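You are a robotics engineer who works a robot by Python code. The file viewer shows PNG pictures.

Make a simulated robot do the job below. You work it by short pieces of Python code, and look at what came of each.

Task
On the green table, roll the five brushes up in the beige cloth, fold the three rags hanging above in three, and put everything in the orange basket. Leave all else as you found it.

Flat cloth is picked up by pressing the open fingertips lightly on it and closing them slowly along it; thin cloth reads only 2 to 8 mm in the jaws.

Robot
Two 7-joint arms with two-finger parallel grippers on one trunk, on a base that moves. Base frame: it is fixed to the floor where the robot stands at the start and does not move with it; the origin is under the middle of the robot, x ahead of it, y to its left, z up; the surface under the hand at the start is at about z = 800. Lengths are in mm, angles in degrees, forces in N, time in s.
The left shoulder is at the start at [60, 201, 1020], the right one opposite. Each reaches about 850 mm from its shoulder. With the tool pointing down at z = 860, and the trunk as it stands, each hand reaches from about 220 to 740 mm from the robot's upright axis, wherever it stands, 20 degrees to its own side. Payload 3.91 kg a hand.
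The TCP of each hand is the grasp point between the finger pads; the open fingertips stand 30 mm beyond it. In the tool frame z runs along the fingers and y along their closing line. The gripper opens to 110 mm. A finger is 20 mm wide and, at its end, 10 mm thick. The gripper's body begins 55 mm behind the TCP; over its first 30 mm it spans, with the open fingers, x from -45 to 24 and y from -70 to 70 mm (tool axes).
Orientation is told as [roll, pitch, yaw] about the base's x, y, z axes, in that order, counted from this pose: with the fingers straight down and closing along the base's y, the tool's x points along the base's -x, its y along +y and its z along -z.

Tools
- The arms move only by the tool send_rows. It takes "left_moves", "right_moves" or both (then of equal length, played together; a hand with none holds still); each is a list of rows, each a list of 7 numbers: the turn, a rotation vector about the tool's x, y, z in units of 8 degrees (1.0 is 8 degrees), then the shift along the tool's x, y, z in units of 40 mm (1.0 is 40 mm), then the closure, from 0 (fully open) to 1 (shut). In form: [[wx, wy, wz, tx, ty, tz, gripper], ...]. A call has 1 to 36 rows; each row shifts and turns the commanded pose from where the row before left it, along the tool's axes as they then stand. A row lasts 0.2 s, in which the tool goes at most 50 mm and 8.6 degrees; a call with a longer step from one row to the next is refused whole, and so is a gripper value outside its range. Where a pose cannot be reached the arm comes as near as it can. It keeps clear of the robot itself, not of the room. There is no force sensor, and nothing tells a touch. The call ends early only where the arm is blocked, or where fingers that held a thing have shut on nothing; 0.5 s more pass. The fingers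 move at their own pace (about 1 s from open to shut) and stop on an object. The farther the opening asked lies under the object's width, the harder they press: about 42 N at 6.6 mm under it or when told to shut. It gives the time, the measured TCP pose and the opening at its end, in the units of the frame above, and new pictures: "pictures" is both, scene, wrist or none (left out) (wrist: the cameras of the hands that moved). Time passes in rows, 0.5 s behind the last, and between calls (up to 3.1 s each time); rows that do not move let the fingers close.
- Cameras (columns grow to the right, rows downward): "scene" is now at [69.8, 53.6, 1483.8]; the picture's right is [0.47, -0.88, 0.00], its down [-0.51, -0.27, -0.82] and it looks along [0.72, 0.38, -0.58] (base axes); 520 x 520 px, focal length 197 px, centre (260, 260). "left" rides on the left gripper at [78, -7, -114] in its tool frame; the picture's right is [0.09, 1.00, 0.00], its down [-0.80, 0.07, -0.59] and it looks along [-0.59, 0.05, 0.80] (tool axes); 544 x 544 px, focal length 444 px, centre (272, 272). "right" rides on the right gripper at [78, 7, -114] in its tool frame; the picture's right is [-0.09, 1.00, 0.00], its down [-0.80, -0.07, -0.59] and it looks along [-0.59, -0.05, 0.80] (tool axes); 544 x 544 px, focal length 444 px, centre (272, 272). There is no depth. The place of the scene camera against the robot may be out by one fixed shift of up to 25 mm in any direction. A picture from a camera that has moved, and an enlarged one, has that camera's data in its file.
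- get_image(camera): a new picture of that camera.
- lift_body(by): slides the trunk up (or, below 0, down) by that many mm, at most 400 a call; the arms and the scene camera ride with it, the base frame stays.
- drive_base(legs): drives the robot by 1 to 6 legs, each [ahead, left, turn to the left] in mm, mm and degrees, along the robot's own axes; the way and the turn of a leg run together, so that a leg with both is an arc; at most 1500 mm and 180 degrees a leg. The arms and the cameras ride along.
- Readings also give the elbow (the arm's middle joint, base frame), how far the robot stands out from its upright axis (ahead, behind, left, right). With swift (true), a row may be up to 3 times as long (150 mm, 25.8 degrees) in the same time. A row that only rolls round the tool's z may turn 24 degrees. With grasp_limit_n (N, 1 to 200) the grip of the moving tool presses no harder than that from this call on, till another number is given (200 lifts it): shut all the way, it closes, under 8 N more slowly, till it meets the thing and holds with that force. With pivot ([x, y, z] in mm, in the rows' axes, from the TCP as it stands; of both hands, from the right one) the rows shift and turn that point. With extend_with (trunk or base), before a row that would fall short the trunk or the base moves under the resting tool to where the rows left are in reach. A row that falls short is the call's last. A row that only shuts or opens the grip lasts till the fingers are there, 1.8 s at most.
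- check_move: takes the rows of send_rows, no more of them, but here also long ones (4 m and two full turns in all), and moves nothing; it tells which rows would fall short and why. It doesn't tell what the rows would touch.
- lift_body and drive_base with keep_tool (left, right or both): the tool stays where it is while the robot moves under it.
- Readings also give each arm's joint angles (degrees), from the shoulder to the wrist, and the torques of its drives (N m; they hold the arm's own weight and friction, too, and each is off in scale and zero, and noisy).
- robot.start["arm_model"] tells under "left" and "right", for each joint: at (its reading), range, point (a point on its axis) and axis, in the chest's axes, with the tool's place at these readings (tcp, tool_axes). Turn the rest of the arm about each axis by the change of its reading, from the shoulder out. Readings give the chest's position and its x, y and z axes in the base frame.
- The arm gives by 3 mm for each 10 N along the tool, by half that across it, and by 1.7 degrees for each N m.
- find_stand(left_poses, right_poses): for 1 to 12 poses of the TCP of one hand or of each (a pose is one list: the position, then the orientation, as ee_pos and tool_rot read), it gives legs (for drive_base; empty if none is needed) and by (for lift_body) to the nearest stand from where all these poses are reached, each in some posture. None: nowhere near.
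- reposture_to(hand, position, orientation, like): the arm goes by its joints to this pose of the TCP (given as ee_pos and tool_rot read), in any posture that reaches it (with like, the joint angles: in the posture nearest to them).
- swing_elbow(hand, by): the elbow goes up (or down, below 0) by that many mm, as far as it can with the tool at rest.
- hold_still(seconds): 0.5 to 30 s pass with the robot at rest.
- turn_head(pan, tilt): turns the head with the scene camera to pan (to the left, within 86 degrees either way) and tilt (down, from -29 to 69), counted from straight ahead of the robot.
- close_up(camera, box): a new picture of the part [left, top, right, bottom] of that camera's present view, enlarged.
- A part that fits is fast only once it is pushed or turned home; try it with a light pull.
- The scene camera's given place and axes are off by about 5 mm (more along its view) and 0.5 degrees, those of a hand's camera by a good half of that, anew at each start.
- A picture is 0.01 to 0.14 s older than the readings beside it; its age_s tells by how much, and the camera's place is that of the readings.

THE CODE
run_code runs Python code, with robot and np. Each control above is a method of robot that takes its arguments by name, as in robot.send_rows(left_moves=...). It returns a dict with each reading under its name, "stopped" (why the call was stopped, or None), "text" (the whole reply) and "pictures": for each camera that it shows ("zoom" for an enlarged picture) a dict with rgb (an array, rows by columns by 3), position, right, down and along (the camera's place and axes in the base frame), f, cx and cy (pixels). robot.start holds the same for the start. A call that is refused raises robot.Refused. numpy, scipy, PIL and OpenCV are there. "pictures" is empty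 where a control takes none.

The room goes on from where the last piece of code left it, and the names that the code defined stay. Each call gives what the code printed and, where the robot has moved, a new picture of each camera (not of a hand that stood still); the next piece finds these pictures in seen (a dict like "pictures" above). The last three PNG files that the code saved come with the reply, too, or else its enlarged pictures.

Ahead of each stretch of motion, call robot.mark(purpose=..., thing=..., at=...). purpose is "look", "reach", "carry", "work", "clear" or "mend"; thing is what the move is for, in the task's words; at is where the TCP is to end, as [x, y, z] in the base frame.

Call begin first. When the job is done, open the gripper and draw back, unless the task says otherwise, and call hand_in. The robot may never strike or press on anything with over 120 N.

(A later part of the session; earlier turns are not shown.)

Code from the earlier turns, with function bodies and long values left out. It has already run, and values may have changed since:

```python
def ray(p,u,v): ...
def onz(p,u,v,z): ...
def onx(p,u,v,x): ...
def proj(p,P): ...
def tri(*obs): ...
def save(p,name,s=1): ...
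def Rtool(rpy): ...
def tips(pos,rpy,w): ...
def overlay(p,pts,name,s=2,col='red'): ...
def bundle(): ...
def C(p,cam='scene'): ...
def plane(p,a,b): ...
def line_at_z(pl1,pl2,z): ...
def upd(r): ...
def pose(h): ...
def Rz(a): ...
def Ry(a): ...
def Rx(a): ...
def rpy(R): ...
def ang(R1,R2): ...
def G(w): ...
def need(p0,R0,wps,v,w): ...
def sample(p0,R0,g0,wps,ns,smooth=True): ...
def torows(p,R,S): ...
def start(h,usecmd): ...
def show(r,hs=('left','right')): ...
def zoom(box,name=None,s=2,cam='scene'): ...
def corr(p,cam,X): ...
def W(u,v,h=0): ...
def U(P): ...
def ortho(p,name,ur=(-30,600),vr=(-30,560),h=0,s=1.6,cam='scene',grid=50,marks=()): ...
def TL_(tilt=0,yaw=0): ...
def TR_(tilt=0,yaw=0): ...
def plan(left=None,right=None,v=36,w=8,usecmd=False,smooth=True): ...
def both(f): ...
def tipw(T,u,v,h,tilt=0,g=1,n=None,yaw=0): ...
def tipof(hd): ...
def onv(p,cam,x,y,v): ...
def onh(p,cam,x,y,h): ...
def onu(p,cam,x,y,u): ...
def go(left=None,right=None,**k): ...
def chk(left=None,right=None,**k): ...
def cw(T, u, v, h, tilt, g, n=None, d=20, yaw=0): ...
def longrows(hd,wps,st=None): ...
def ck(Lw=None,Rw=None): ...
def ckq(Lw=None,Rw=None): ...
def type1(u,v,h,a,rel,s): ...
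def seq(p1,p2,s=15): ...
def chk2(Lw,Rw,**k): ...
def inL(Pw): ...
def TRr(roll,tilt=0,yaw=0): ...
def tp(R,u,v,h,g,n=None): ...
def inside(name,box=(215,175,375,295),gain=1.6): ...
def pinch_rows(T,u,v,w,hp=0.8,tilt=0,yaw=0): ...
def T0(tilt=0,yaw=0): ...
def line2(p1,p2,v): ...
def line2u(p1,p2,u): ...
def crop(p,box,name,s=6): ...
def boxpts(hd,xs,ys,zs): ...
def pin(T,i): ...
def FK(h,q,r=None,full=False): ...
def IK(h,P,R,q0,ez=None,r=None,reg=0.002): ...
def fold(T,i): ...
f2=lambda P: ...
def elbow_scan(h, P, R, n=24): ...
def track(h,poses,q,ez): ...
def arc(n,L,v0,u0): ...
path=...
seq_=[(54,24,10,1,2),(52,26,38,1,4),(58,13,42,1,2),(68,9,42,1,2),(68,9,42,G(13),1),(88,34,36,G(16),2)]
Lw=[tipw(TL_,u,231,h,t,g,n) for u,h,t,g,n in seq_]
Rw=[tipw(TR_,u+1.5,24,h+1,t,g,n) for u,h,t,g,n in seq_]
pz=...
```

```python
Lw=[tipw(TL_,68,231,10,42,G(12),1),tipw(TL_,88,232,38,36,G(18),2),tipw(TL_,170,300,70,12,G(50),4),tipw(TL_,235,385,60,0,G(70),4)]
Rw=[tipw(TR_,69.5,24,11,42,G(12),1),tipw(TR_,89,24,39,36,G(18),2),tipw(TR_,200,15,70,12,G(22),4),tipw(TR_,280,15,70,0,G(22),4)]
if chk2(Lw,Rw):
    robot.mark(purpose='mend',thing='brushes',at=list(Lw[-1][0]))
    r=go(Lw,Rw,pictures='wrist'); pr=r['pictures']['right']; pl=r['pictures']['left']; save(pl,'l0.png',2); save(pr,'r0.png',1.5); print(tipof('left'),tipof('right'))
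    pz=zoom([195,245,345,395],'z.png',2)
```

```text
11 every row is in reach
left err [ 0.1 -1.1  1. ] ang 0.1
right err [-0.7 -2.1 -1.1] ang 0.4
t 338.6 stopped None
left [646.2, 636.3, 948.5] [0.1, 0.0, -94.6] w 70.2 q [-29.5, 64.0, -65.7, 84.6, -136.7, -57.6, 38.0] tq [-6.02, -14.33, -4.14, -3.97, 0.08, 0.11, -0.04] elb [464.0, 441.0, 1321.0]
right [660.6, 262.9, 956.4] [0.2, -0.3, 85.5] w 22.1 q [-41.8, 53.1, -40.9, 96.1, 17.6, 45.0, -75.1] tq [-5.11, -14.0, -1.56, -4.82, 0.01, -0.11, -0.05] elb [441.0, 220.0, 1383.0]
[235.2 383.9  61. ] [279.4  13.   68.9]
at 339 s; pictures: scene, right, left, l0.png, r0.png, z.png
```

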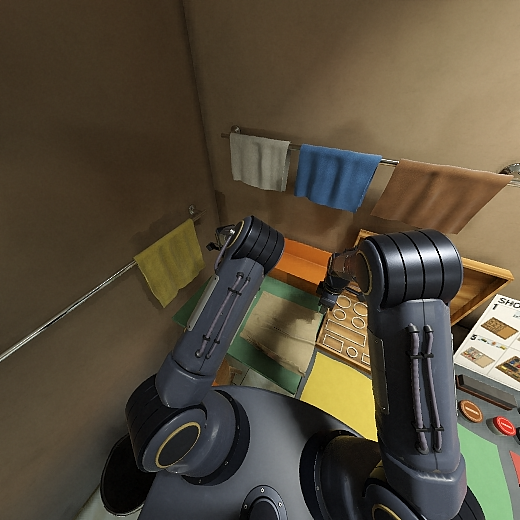

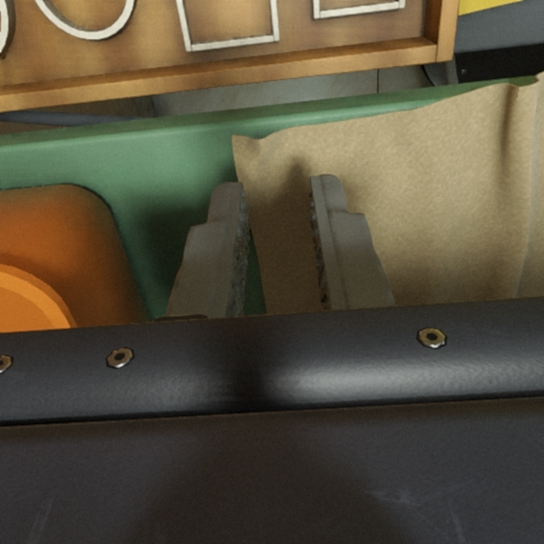

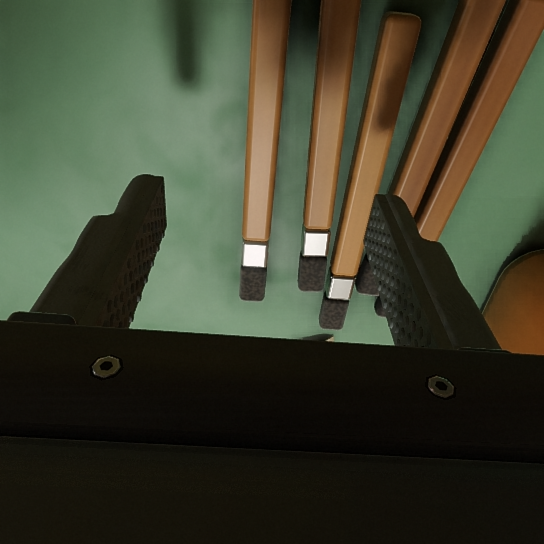

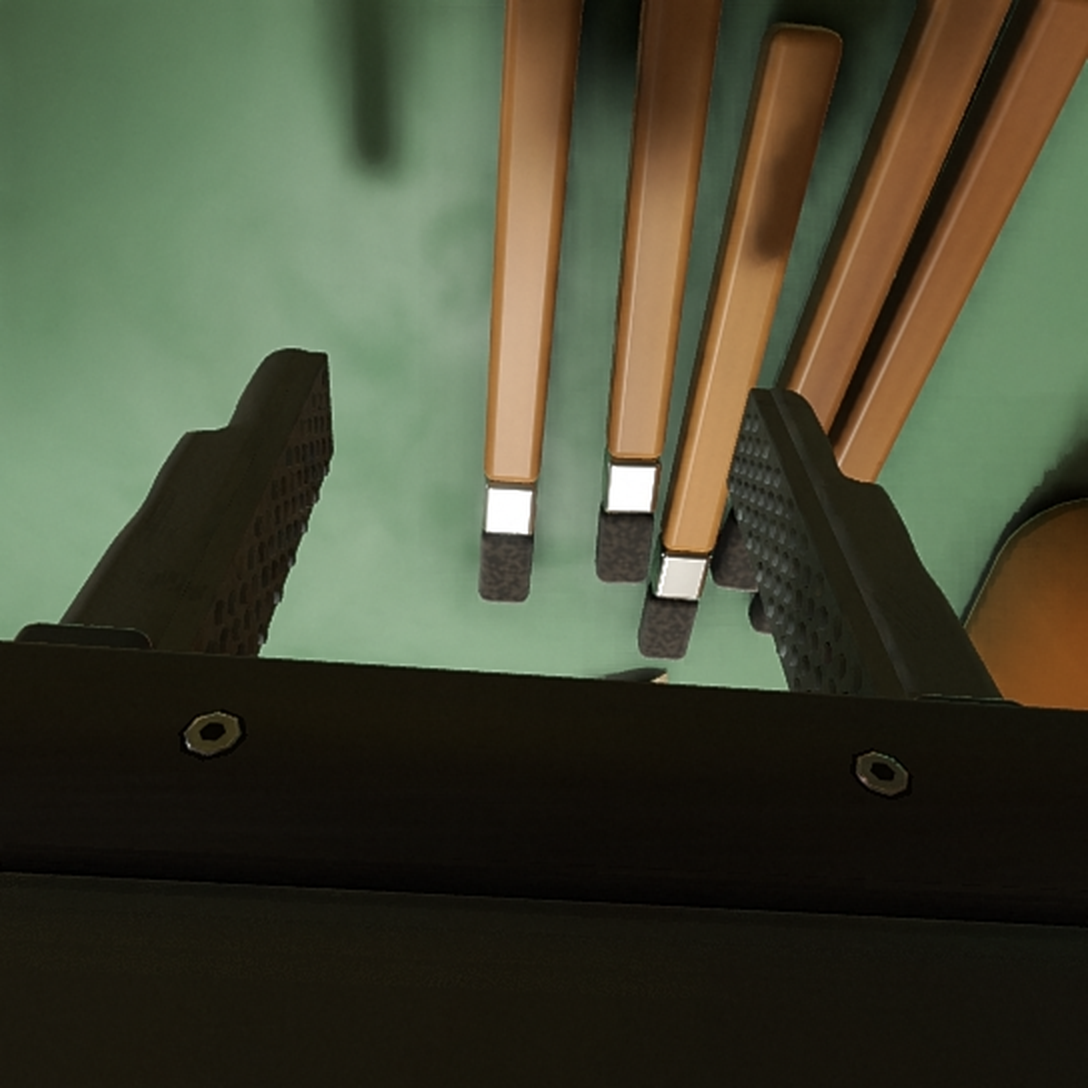

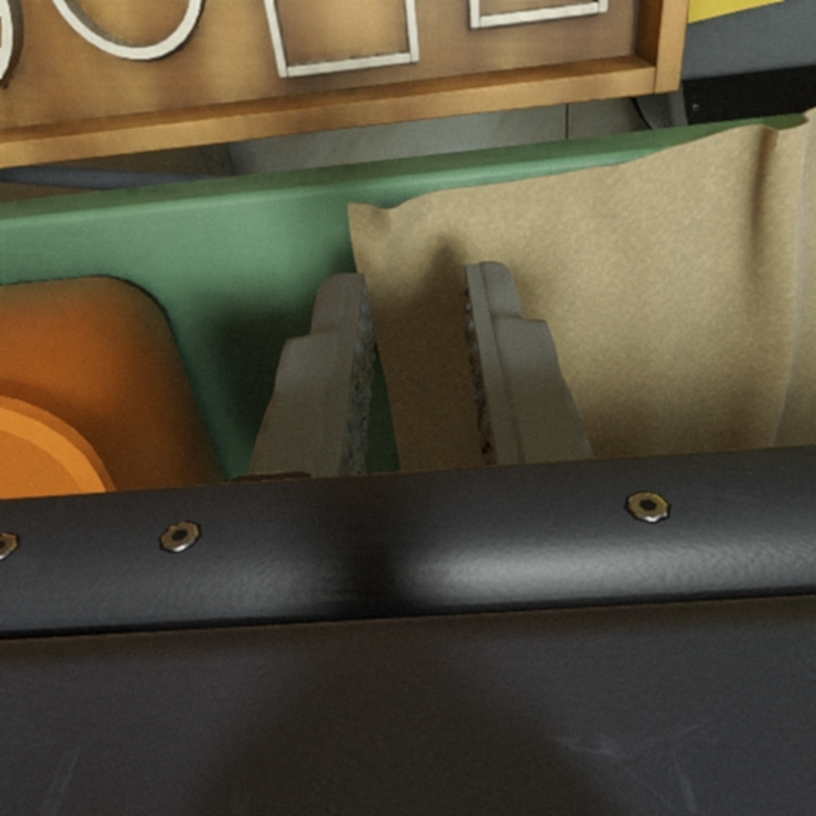

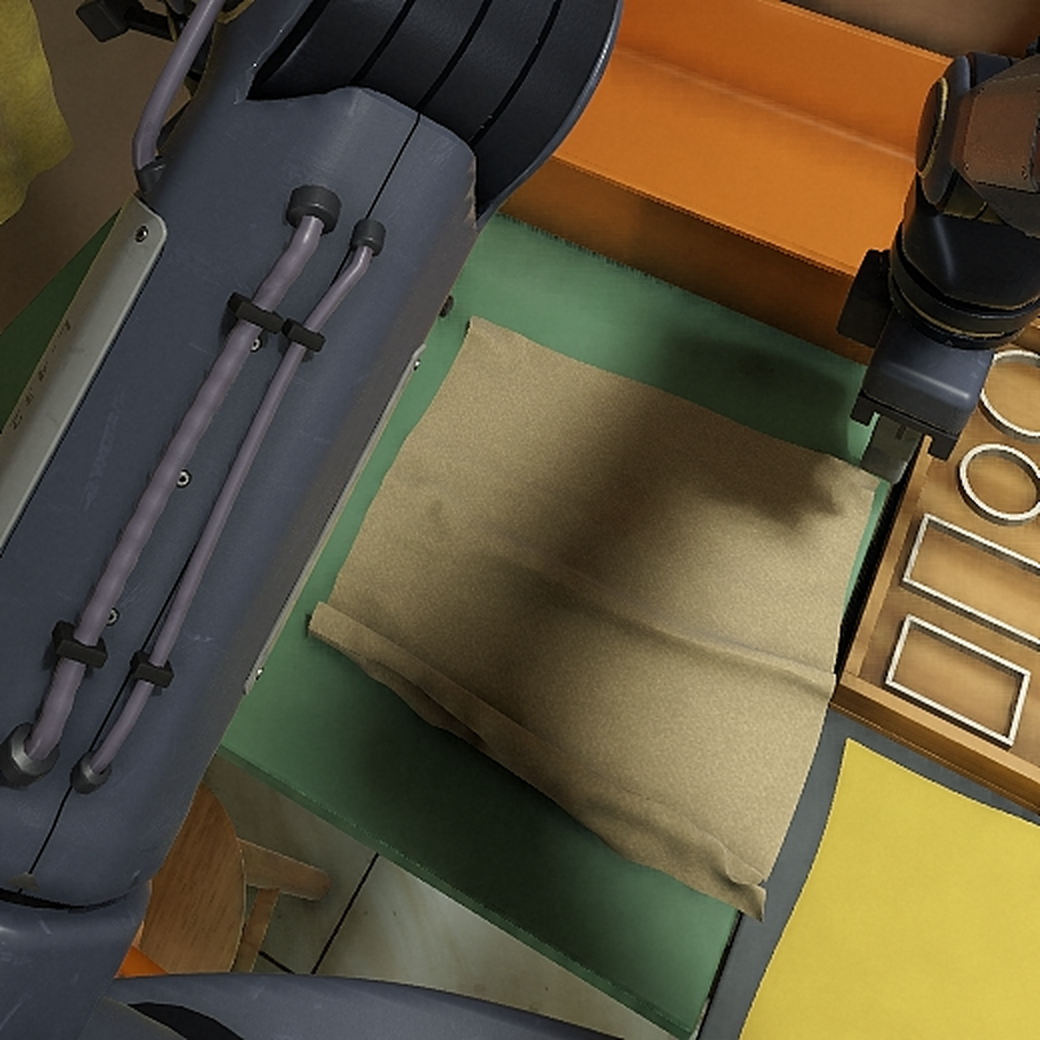

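```python
pz=zoom([230,280,330,385])
ortho(pz,'o.png',(20,330),(-30,290),h=3,s=3.2,grid=20)
rods={'A':[(508,5),(580,5),(486,478),(540,480),(505,600)],'B':[(644,5),(719,5),(610,455),(662,457),(620,581)],'C':[(772,30),(842,35),(664,548),(714,552),(662,657)],'D':[(935,5),(1008,5),(790,385),(840,400)],'E':[(1040,5),(1088,55),(835,465),(880,478)]}
for k,v in rods.items(): print(k,[f2(onh(pl,'left',x/2,y/2,12)) for x,y in v])
print('D tip',f2(onh(pl,'left',735/2,588/2,10)),'E tip',f2(onh(pl,'left',765/2,632/2,10)))
```

```text
A [(225.4, 441.9), (238.3, 443.0), (226.4, 341.4), (239.7, 342.0), (233.5, 302.5)]
B [(249.7, 444.0), (263.1, 445.2), (256.0, 350.6), (268.6, 351.1), (263.9, 311.9)]
C [(273.5, 442.2), (286.5, 442.5), (273.8, 323.9), (287.1, 323.7), (279.8, 285.1)]
D [(301.7, 448.6), (314.8, 449.8), (294.7, 372.7), (307.3, 370.0)]
E [(320.5, 450.3), (332.7, 443.4), (311.1, 352.6), (323.3, 349.9)]
D tip (295.9, 310.6) E tip (307.9, 295.4)
at 339 s; pictures: o.png
```

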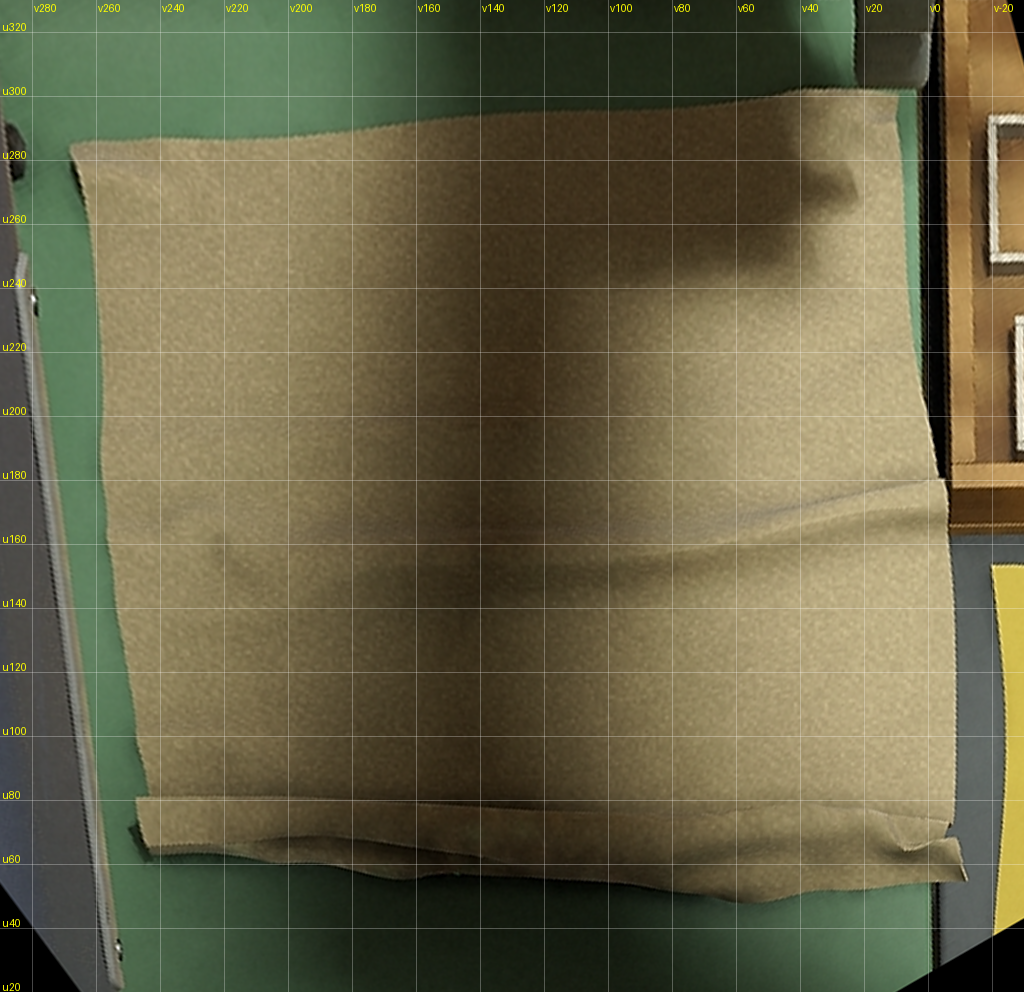

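```python
print([f2(onh(pr,'right',x/1.5,y/1.5,2.5)) for x,y in [(349,204),(357,268),(380,360),(398,468)]])
uc=254.5; w0=67
Lw=[tipw(TL_,uc,420,30,0,G(w0),3),tipw(TL_,uc,424,17,0,G(w0),2),tipw(TL_,uc,424,4.5,0,G(w0),2),tipw(TL_,uc,380,4.5,0,G(w0),3),tipw(TL_,uc,378,4.5,0,G(48),3),tipw(TL_,uc,378,4.5,0,G(37),3)]
Rw=[tipw(TR_,287.5,27,25,0,G(22),3,3),tipw(TR_,287.8,27.5,8,0,G(22),2,3),tipw(TR_,287.8,27.5,1.7,0,G(22),2,3),tipw(TR_,287.8,27.5,1.7,0,G(22),3,3),tipw(TR_,287.8,27.5,1.7,0,G(13),3,3),tipw(TR_,287.8,27.5,1.7,0,1,3,3)]
if chk2(Lw,Rw):
    robot.mark(purpose='mend',thing='brushes',at=list(Lw[-1][0]))
    r=go(Lw[:2],Rw[:2],pictures='wrist',grasp_limit_n=15); pl=r['pictures']['left']; save(pl,'l0.png',2); print(tipof('left'),tipof('right'))
```

```text
[(299.8, 10.0), (300.2, 32.0), (296.8, 69.3), (295.5, 123.2)]
16 every row is in reach
left err [ 0.5 -0.8  0. ] ang 0.1
right err [-1.5 -0.9 -2.1] ang 0.4
t 340.1 stopped None
left [669.2, 673.9, 904.5] [0.1, 0.0, -94.6] w 67.2 q [-20.0, 69.6, -62.7, 75.1, -134.7, -57.4, 36.8] tq [-6.37, -16.07, -3.8, -3.91, 0.08, 0.04, -0.03] elb [492.0, 475.0, 1279.0]
right [668.6, 275.9, 893.4] [0.0, -0.3, 88.6] w 22.1 q [-37.1, 61.5, -36.6, 93.2, 20.5, 38.5, -79.0] tq [-5.12, -14.91, -1.31, -4.1, 0.07, -0.09, 0.0] elb [474.0, 240.0, 1343.0]
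[255.1 423.2  17. ] [286.4  26.6   5.9]
at 340 s; pictures: scene, right, left, l0.png
```

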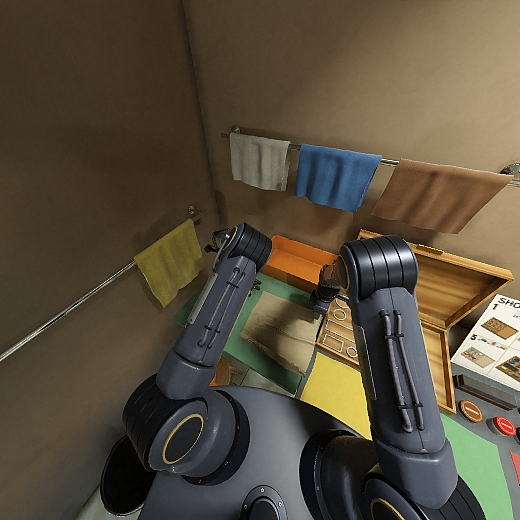

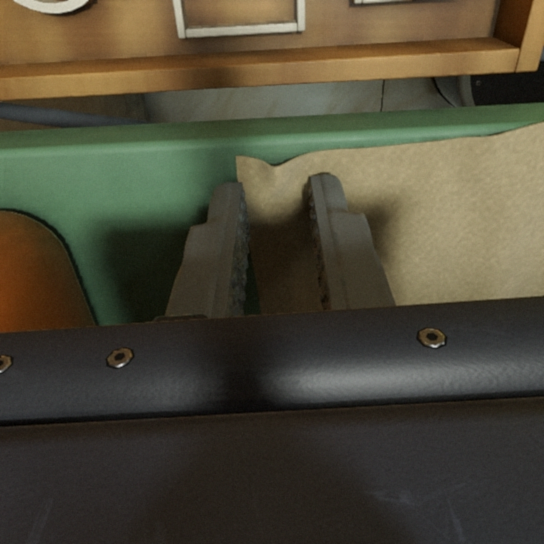

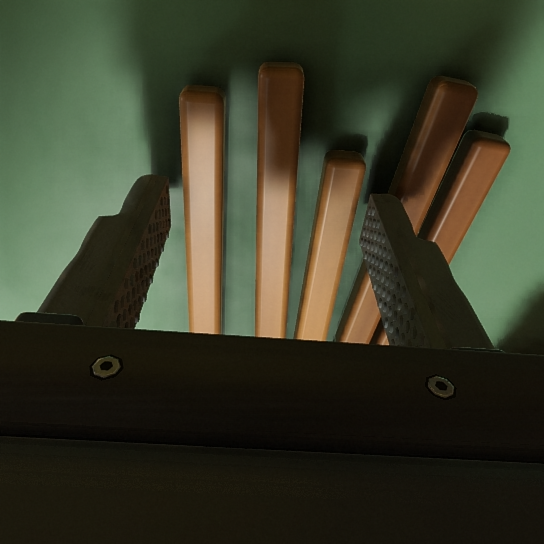

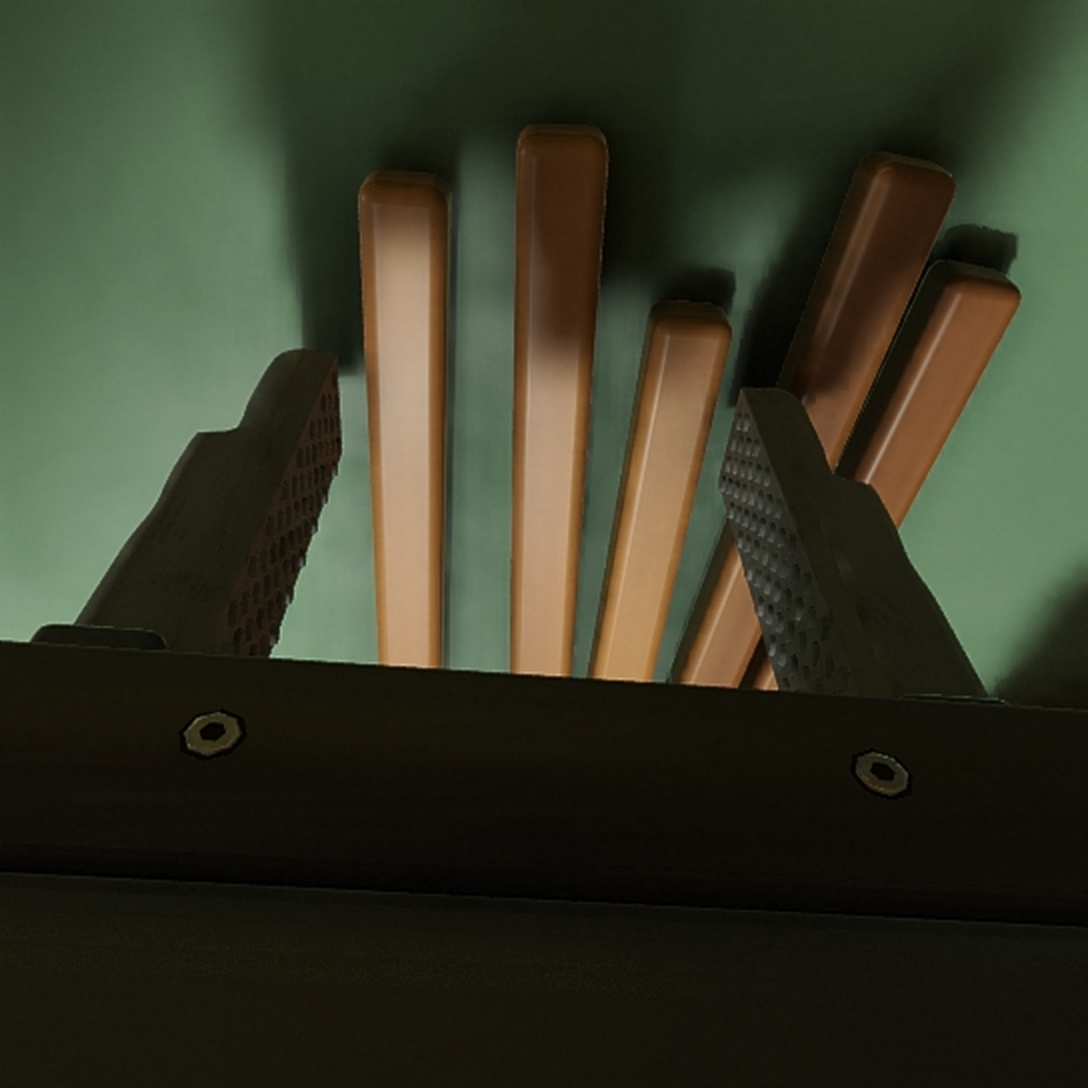

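```python
print('C far',[f2(onh(pl,'left',x/2,y/2,11)) for x,y in [(731,330),(700,480),(656,675)]],'D near',[f2(onh(pl,'left',x/2,y/2,7)) for x,y in [(858,170),(778,380),(722,535),(670,680)]])
uc=253.6; ur=285
Lw=[tipw(TL_,uc,424,4.3,0,G(w0),2),tipw(TL_,uc,380,4.3,0,G(w0),3),tipw(TL_,uc,378,4.3,0,G(48),3),tipw(TL_,uc,378,4.3,0,G(37),3)]
Rw=[tipw(TR_,ur,27.5,2.4,0,G(22),2,3),tipw(TR_,ur,27.5,2.2,0,G(22),3,3),tipw(TR_,ur,27.5,2.2,0,G(13),3,3),tipw(TR_,ur,27.5,2.2,0,1,3,3)]
r=go(Lw,Rw,smooth=False,pictures='wrist',grasp_limit_n=15); pl=r['pictures']['left']; pr=r['pictures']['right']; save(pl,'l0.png',1.5); save(pr,'r0.png',1.5); print(tipof('left'),tipof('right'))
pz=zoom([230,280,330,385]); ortho(pz,'o.png',(20,330),(-30,290),h=3,s=2.5,grid=20);
```

```text
C far [(287.1, 441.4), (287.7, 411.3), (287.8, 359.4)] D near [(302.3, 467.7), (298.7, 431.2), (295.7, 396.1), (292.3, 354.1)]
left err [-0.3 -1.5  0.4] ang 0.1
right err [-0.4 -0.3  1.5] ang 0.6
t 354.1 stopped None
left [663.8, 627.4, 892.2] [0.0, 0.1, -94.7] w 43.0 q [-25.8, 71.0, -61.7, 80.5, -132.9, -53.8, 38.8] tq [-6.16, -15.61, -4.36, -3.81, 0.01, -0.01, -0.03] elb [488.0, 443.0, 1282.0]
right [666.9, 276.8, 891.2] [-0.1, -0.5, 88.7] w 2.1 q [-36.9, 61.6, -36.1, 93.4, 20.5, 37.8, -79.1] tq [-4.08, -11.63, -0.57, -2.6, 0.09, 0.0, -0.02] elb [475.0, 240.0, 1343.0]
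[253.4 376.5   4.7] [284.7  27.5   3.7]
at 355 s; pictures: scene, right, left, l0.png, r0.png, o.png
```

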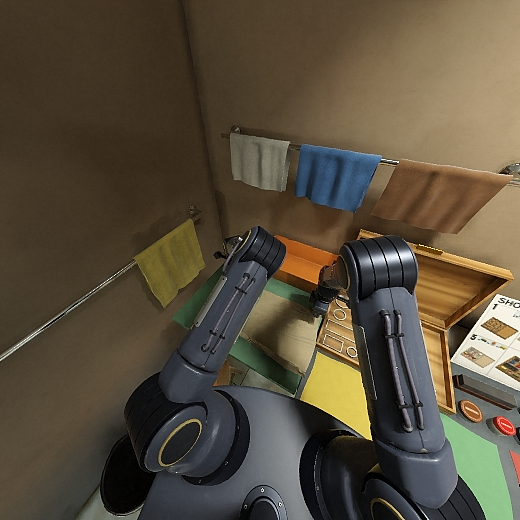

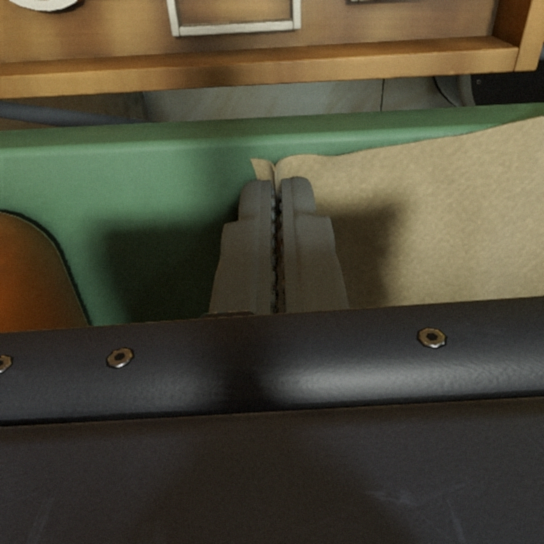

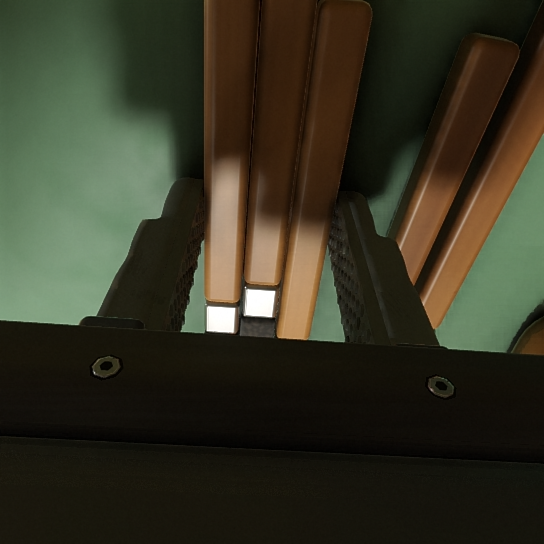

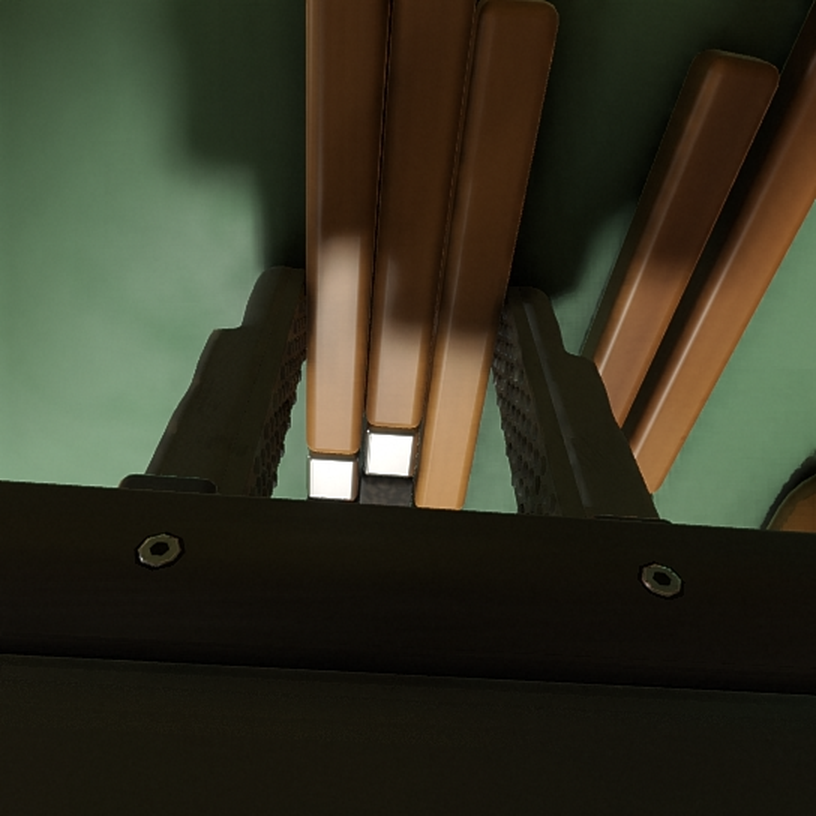

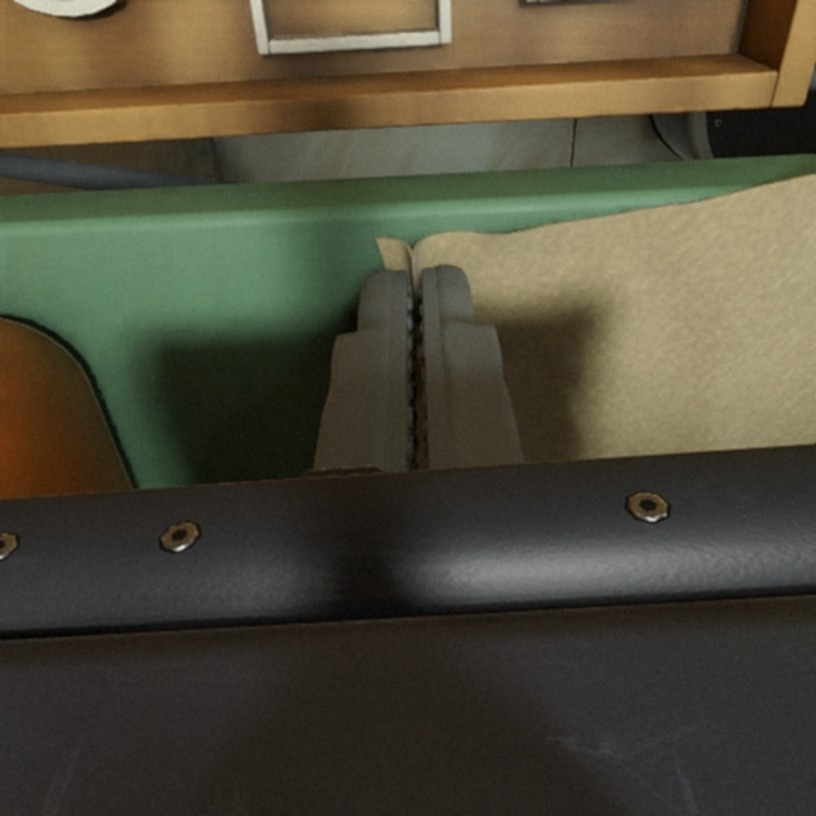

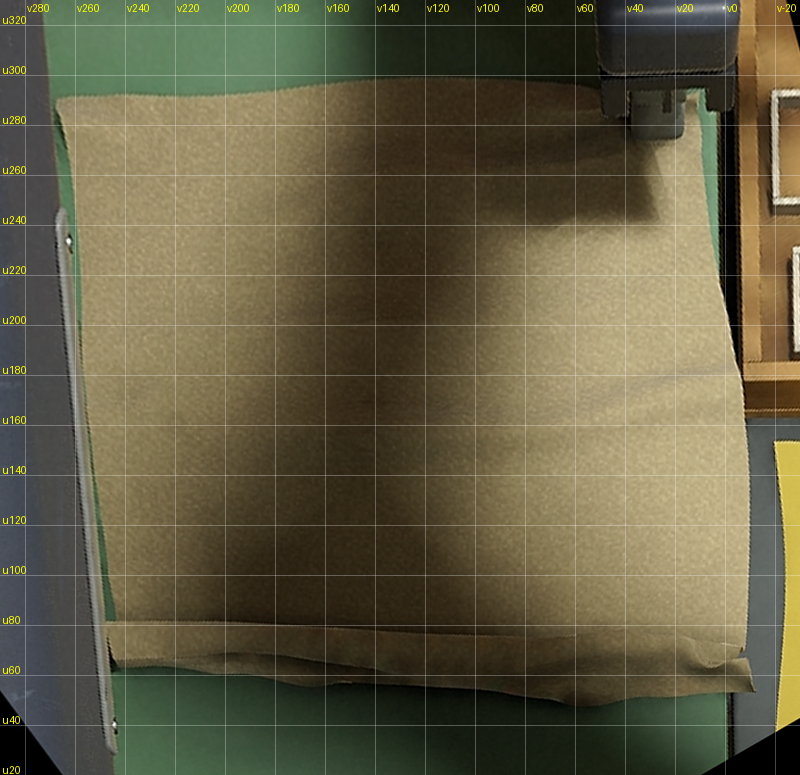

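```python
g=G(37)
Lw=[tipw(TL_,250,374,22,0,g,2),tipw(TL_,232,255,42,0,g,4,3)]
robot.mark(purpose='mend',thing='brushes',at=list(tipw(TL_,193,130,7)[0]))
r=go(Lw,None,pictures='wrist'); pl=r['pictures']['left']; save(pl,'l0.png',2); print(tipof('left'))
z=zoom([330,90,480,240],'z.png',1.5,cam='left')
```

```text
left err [ 0.5 -2.6  0.6] ang 0.3
t 356.8 stopped None
left [633.2, 505.5, 930.1] [0.2, 0.2, -91.7] w 43.0 q [-46.1, 68.1, -62.8, 94.1, -132.5, -52.2, 51.2] tq [-4.54, -13.18, -4.24, -3.92, -0.09, -0.11, 0.03] elb [433.0, 355.0, 1326.0]
[232.8 252.6  42.6]
at 357 s; pictures: scene, left, l0.png, z.png
```

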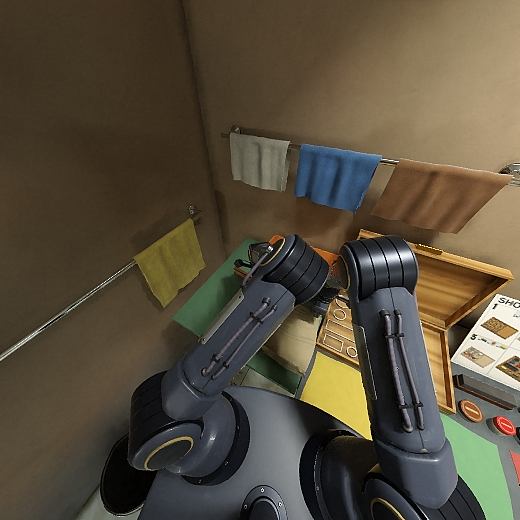

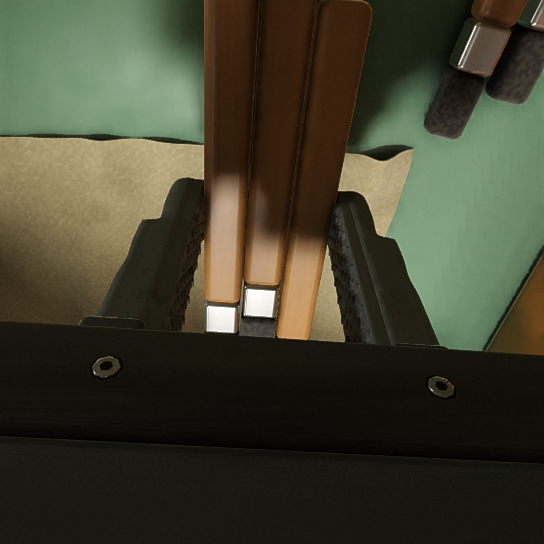

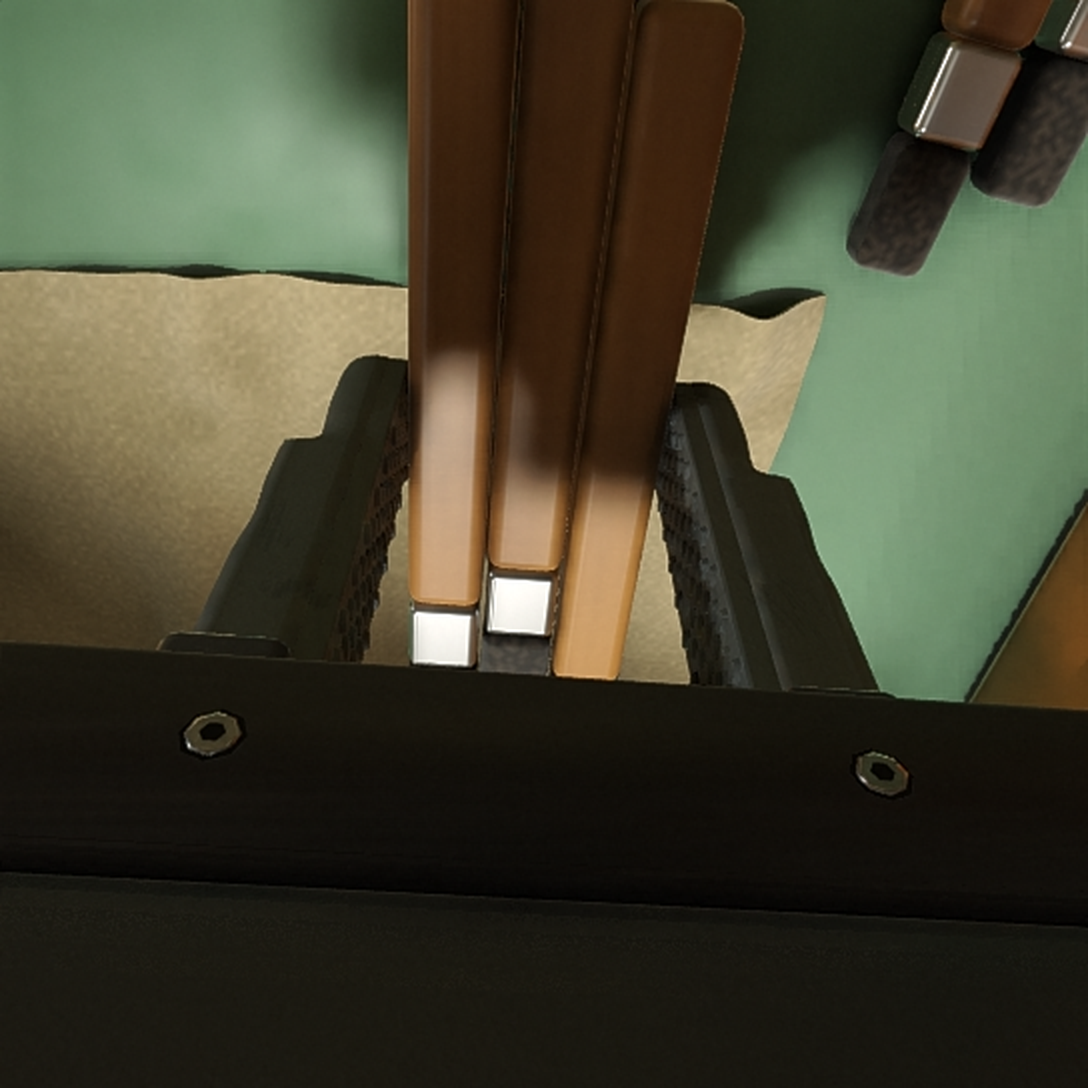

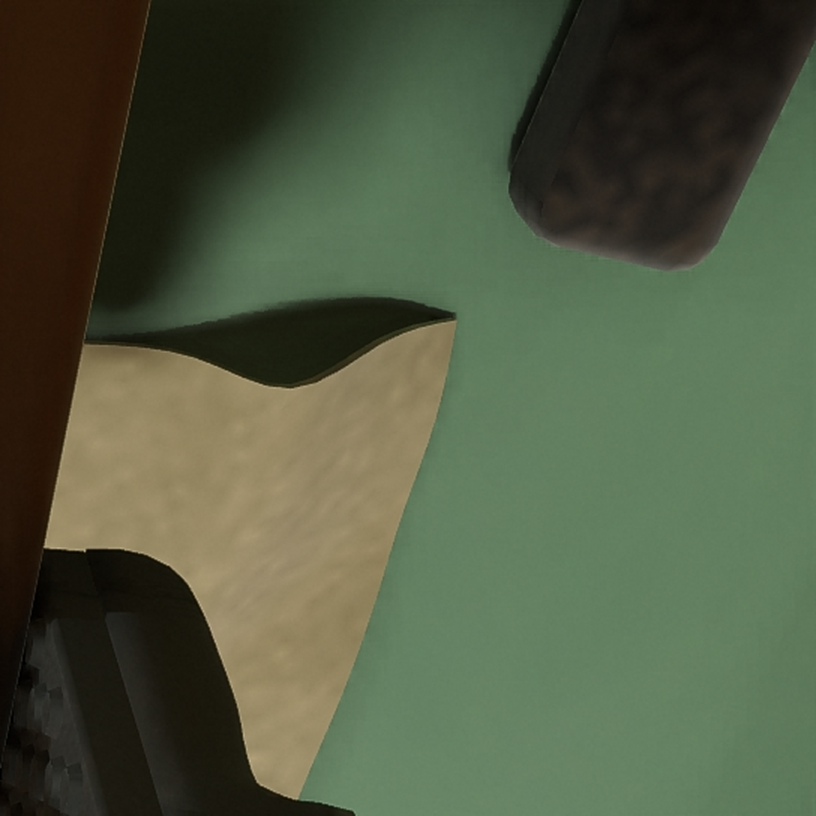

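```python
print([f2(onh(pl,'left',x/2,y/2,2.5)) for x,y in [(826,296),(800,390),(772,470),(300,277),(10,270)]],'D tip',f2(onh(pl,'left',885/2,262/2,11)),'E tip',f2(onh(pl,'left',1015/2,197/2,11)))
Lw=[tipw(TL_,200,150,26,0,g,3,5),tipw(TL_,193,131,14,0,g,2,5),tipw(TL_,193,131,7.3,0,g,2,5),tipw(TL_,193,131,7.3,0,G(51),1,5),tipw(TL_,193,131,34,0,G(51),2,5),tipw(TL_,260,280,55,0,G(50),4,0),tipw(TL_,305,365,32,0,G(48),3,-4)]
if chk2(Lw,None):
    robot.mark(purpose='mend',thing='brushes',at=list(Lw[2][0]))
    r=go(Lw,None,pictures='wrist',smooth=False); pl=r['pictures']['left']; save(pl,'l0.png',2); print(tipof('left'))
    pz=zoom([230,275,335,380],'z.png',2)
```

```text
[(290.9, 269.1), (292.2, 247.8), (292.0, 227.0), (184.0, 258.2), (126.2, 251.6)] D tip (296.7, 279.9) E tip (315.9, 294.7)
18 every row is in reach
left err [-0.1 -1.8  0.7] ang 0.2
t 364.2 stopped None
left [714.2, 610.1, 920.2] [-0.2, 0.0, -98.7] w 48.1 q [-23.4, 70.2, -56.7, 67.7, -142.6, -60.0, 47.1] tq [-6.82, -16.58, -3.43, -4.56, 0.02, 0.05, -0.01] elb [489.0, 457.0, 1282.0]
[304.9 363.2  32.7]
at 364 s; pictures: scene, left, l0.png, z.png
```

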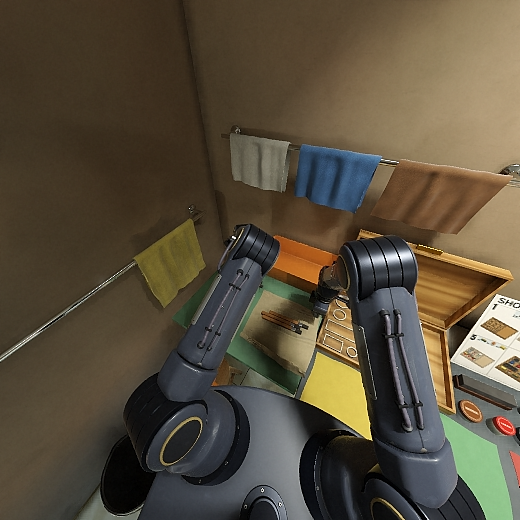

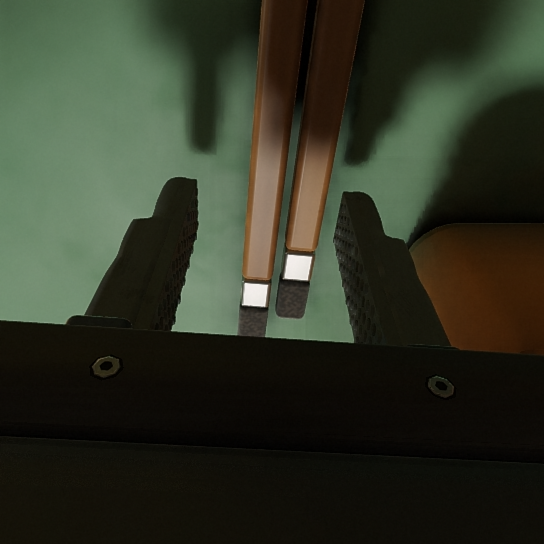

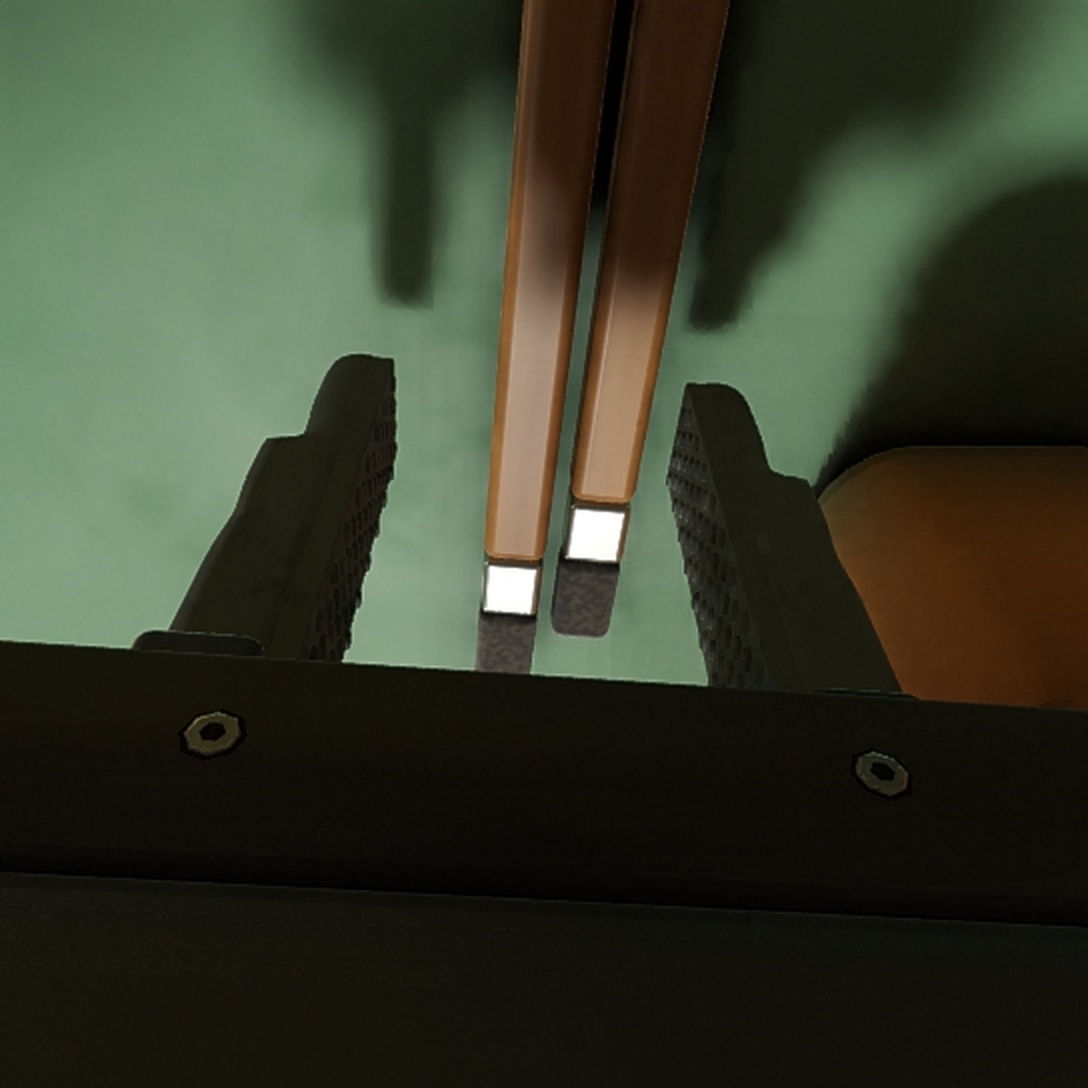

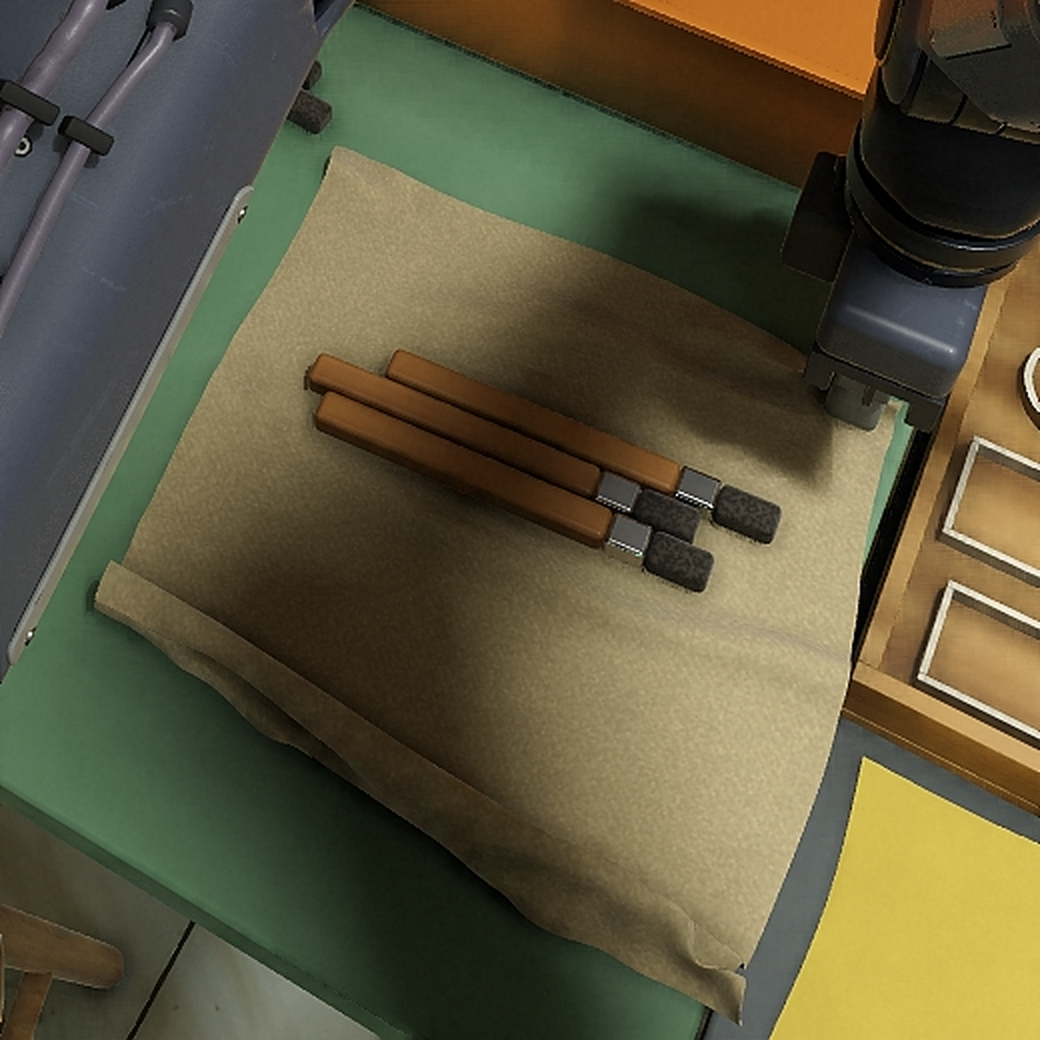

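```python
print('D',[f2(onh(pl,'left',x/2,y/2,12)) for x,y in [(512,200),(487,550)]],'E',[f2(onh(pl,'left',x/2,y/2,12)) for x,y in [(696,180),(636,495)]])
raw=ortho(pz,'o.png',(150,240),(20,250),h=14.5,s=4.5,grid=20)
Lw=[tipw(TL_,308.5,373,18,0,G(46),2,-4),tipw(TL_,308.5,373,4.6,0,G(44),2,-4),tipw(TL_,307,373,4.6,0,G(32),2,-4),tipw(TL_,306,373,4.6,0,G(23),2,-4),tipw(TL_,305.5,373,4.6,0,G(23),2,-4)]
robot.mark(purpose='mend',thing='brushes',at=list(Lw[-1][0]))
r=go(Lw,None,pictures='wrist',smooth=False); pl=r['pictures']['left']; save(pl,'l0.png',1.5); print(tipof('left'))
```

```text
D [(300.6, 395.9), (294.7, 320.6)] E [(331.7, 399.7), (326.6, 335.9)]
left err [ 1.6 -2.   2.4] ang 0.6
t 372.5 stopped None
left [717.0, 617.8, 894.5] [0.6, -0.1, -98.5] w 28.5 q [-20.9, 72.5, -55.5, 66.6, -140.9, -57.5, 45.7] tq [-5.53, -14.54, -3.15, -2.53, -0.37, -0.2, -0.04] elb [497.0, 465.0, 1266.0]
[307.5 371.1   7. ]
at 373 s; pictures: scene, left, o.png, l0.png
```

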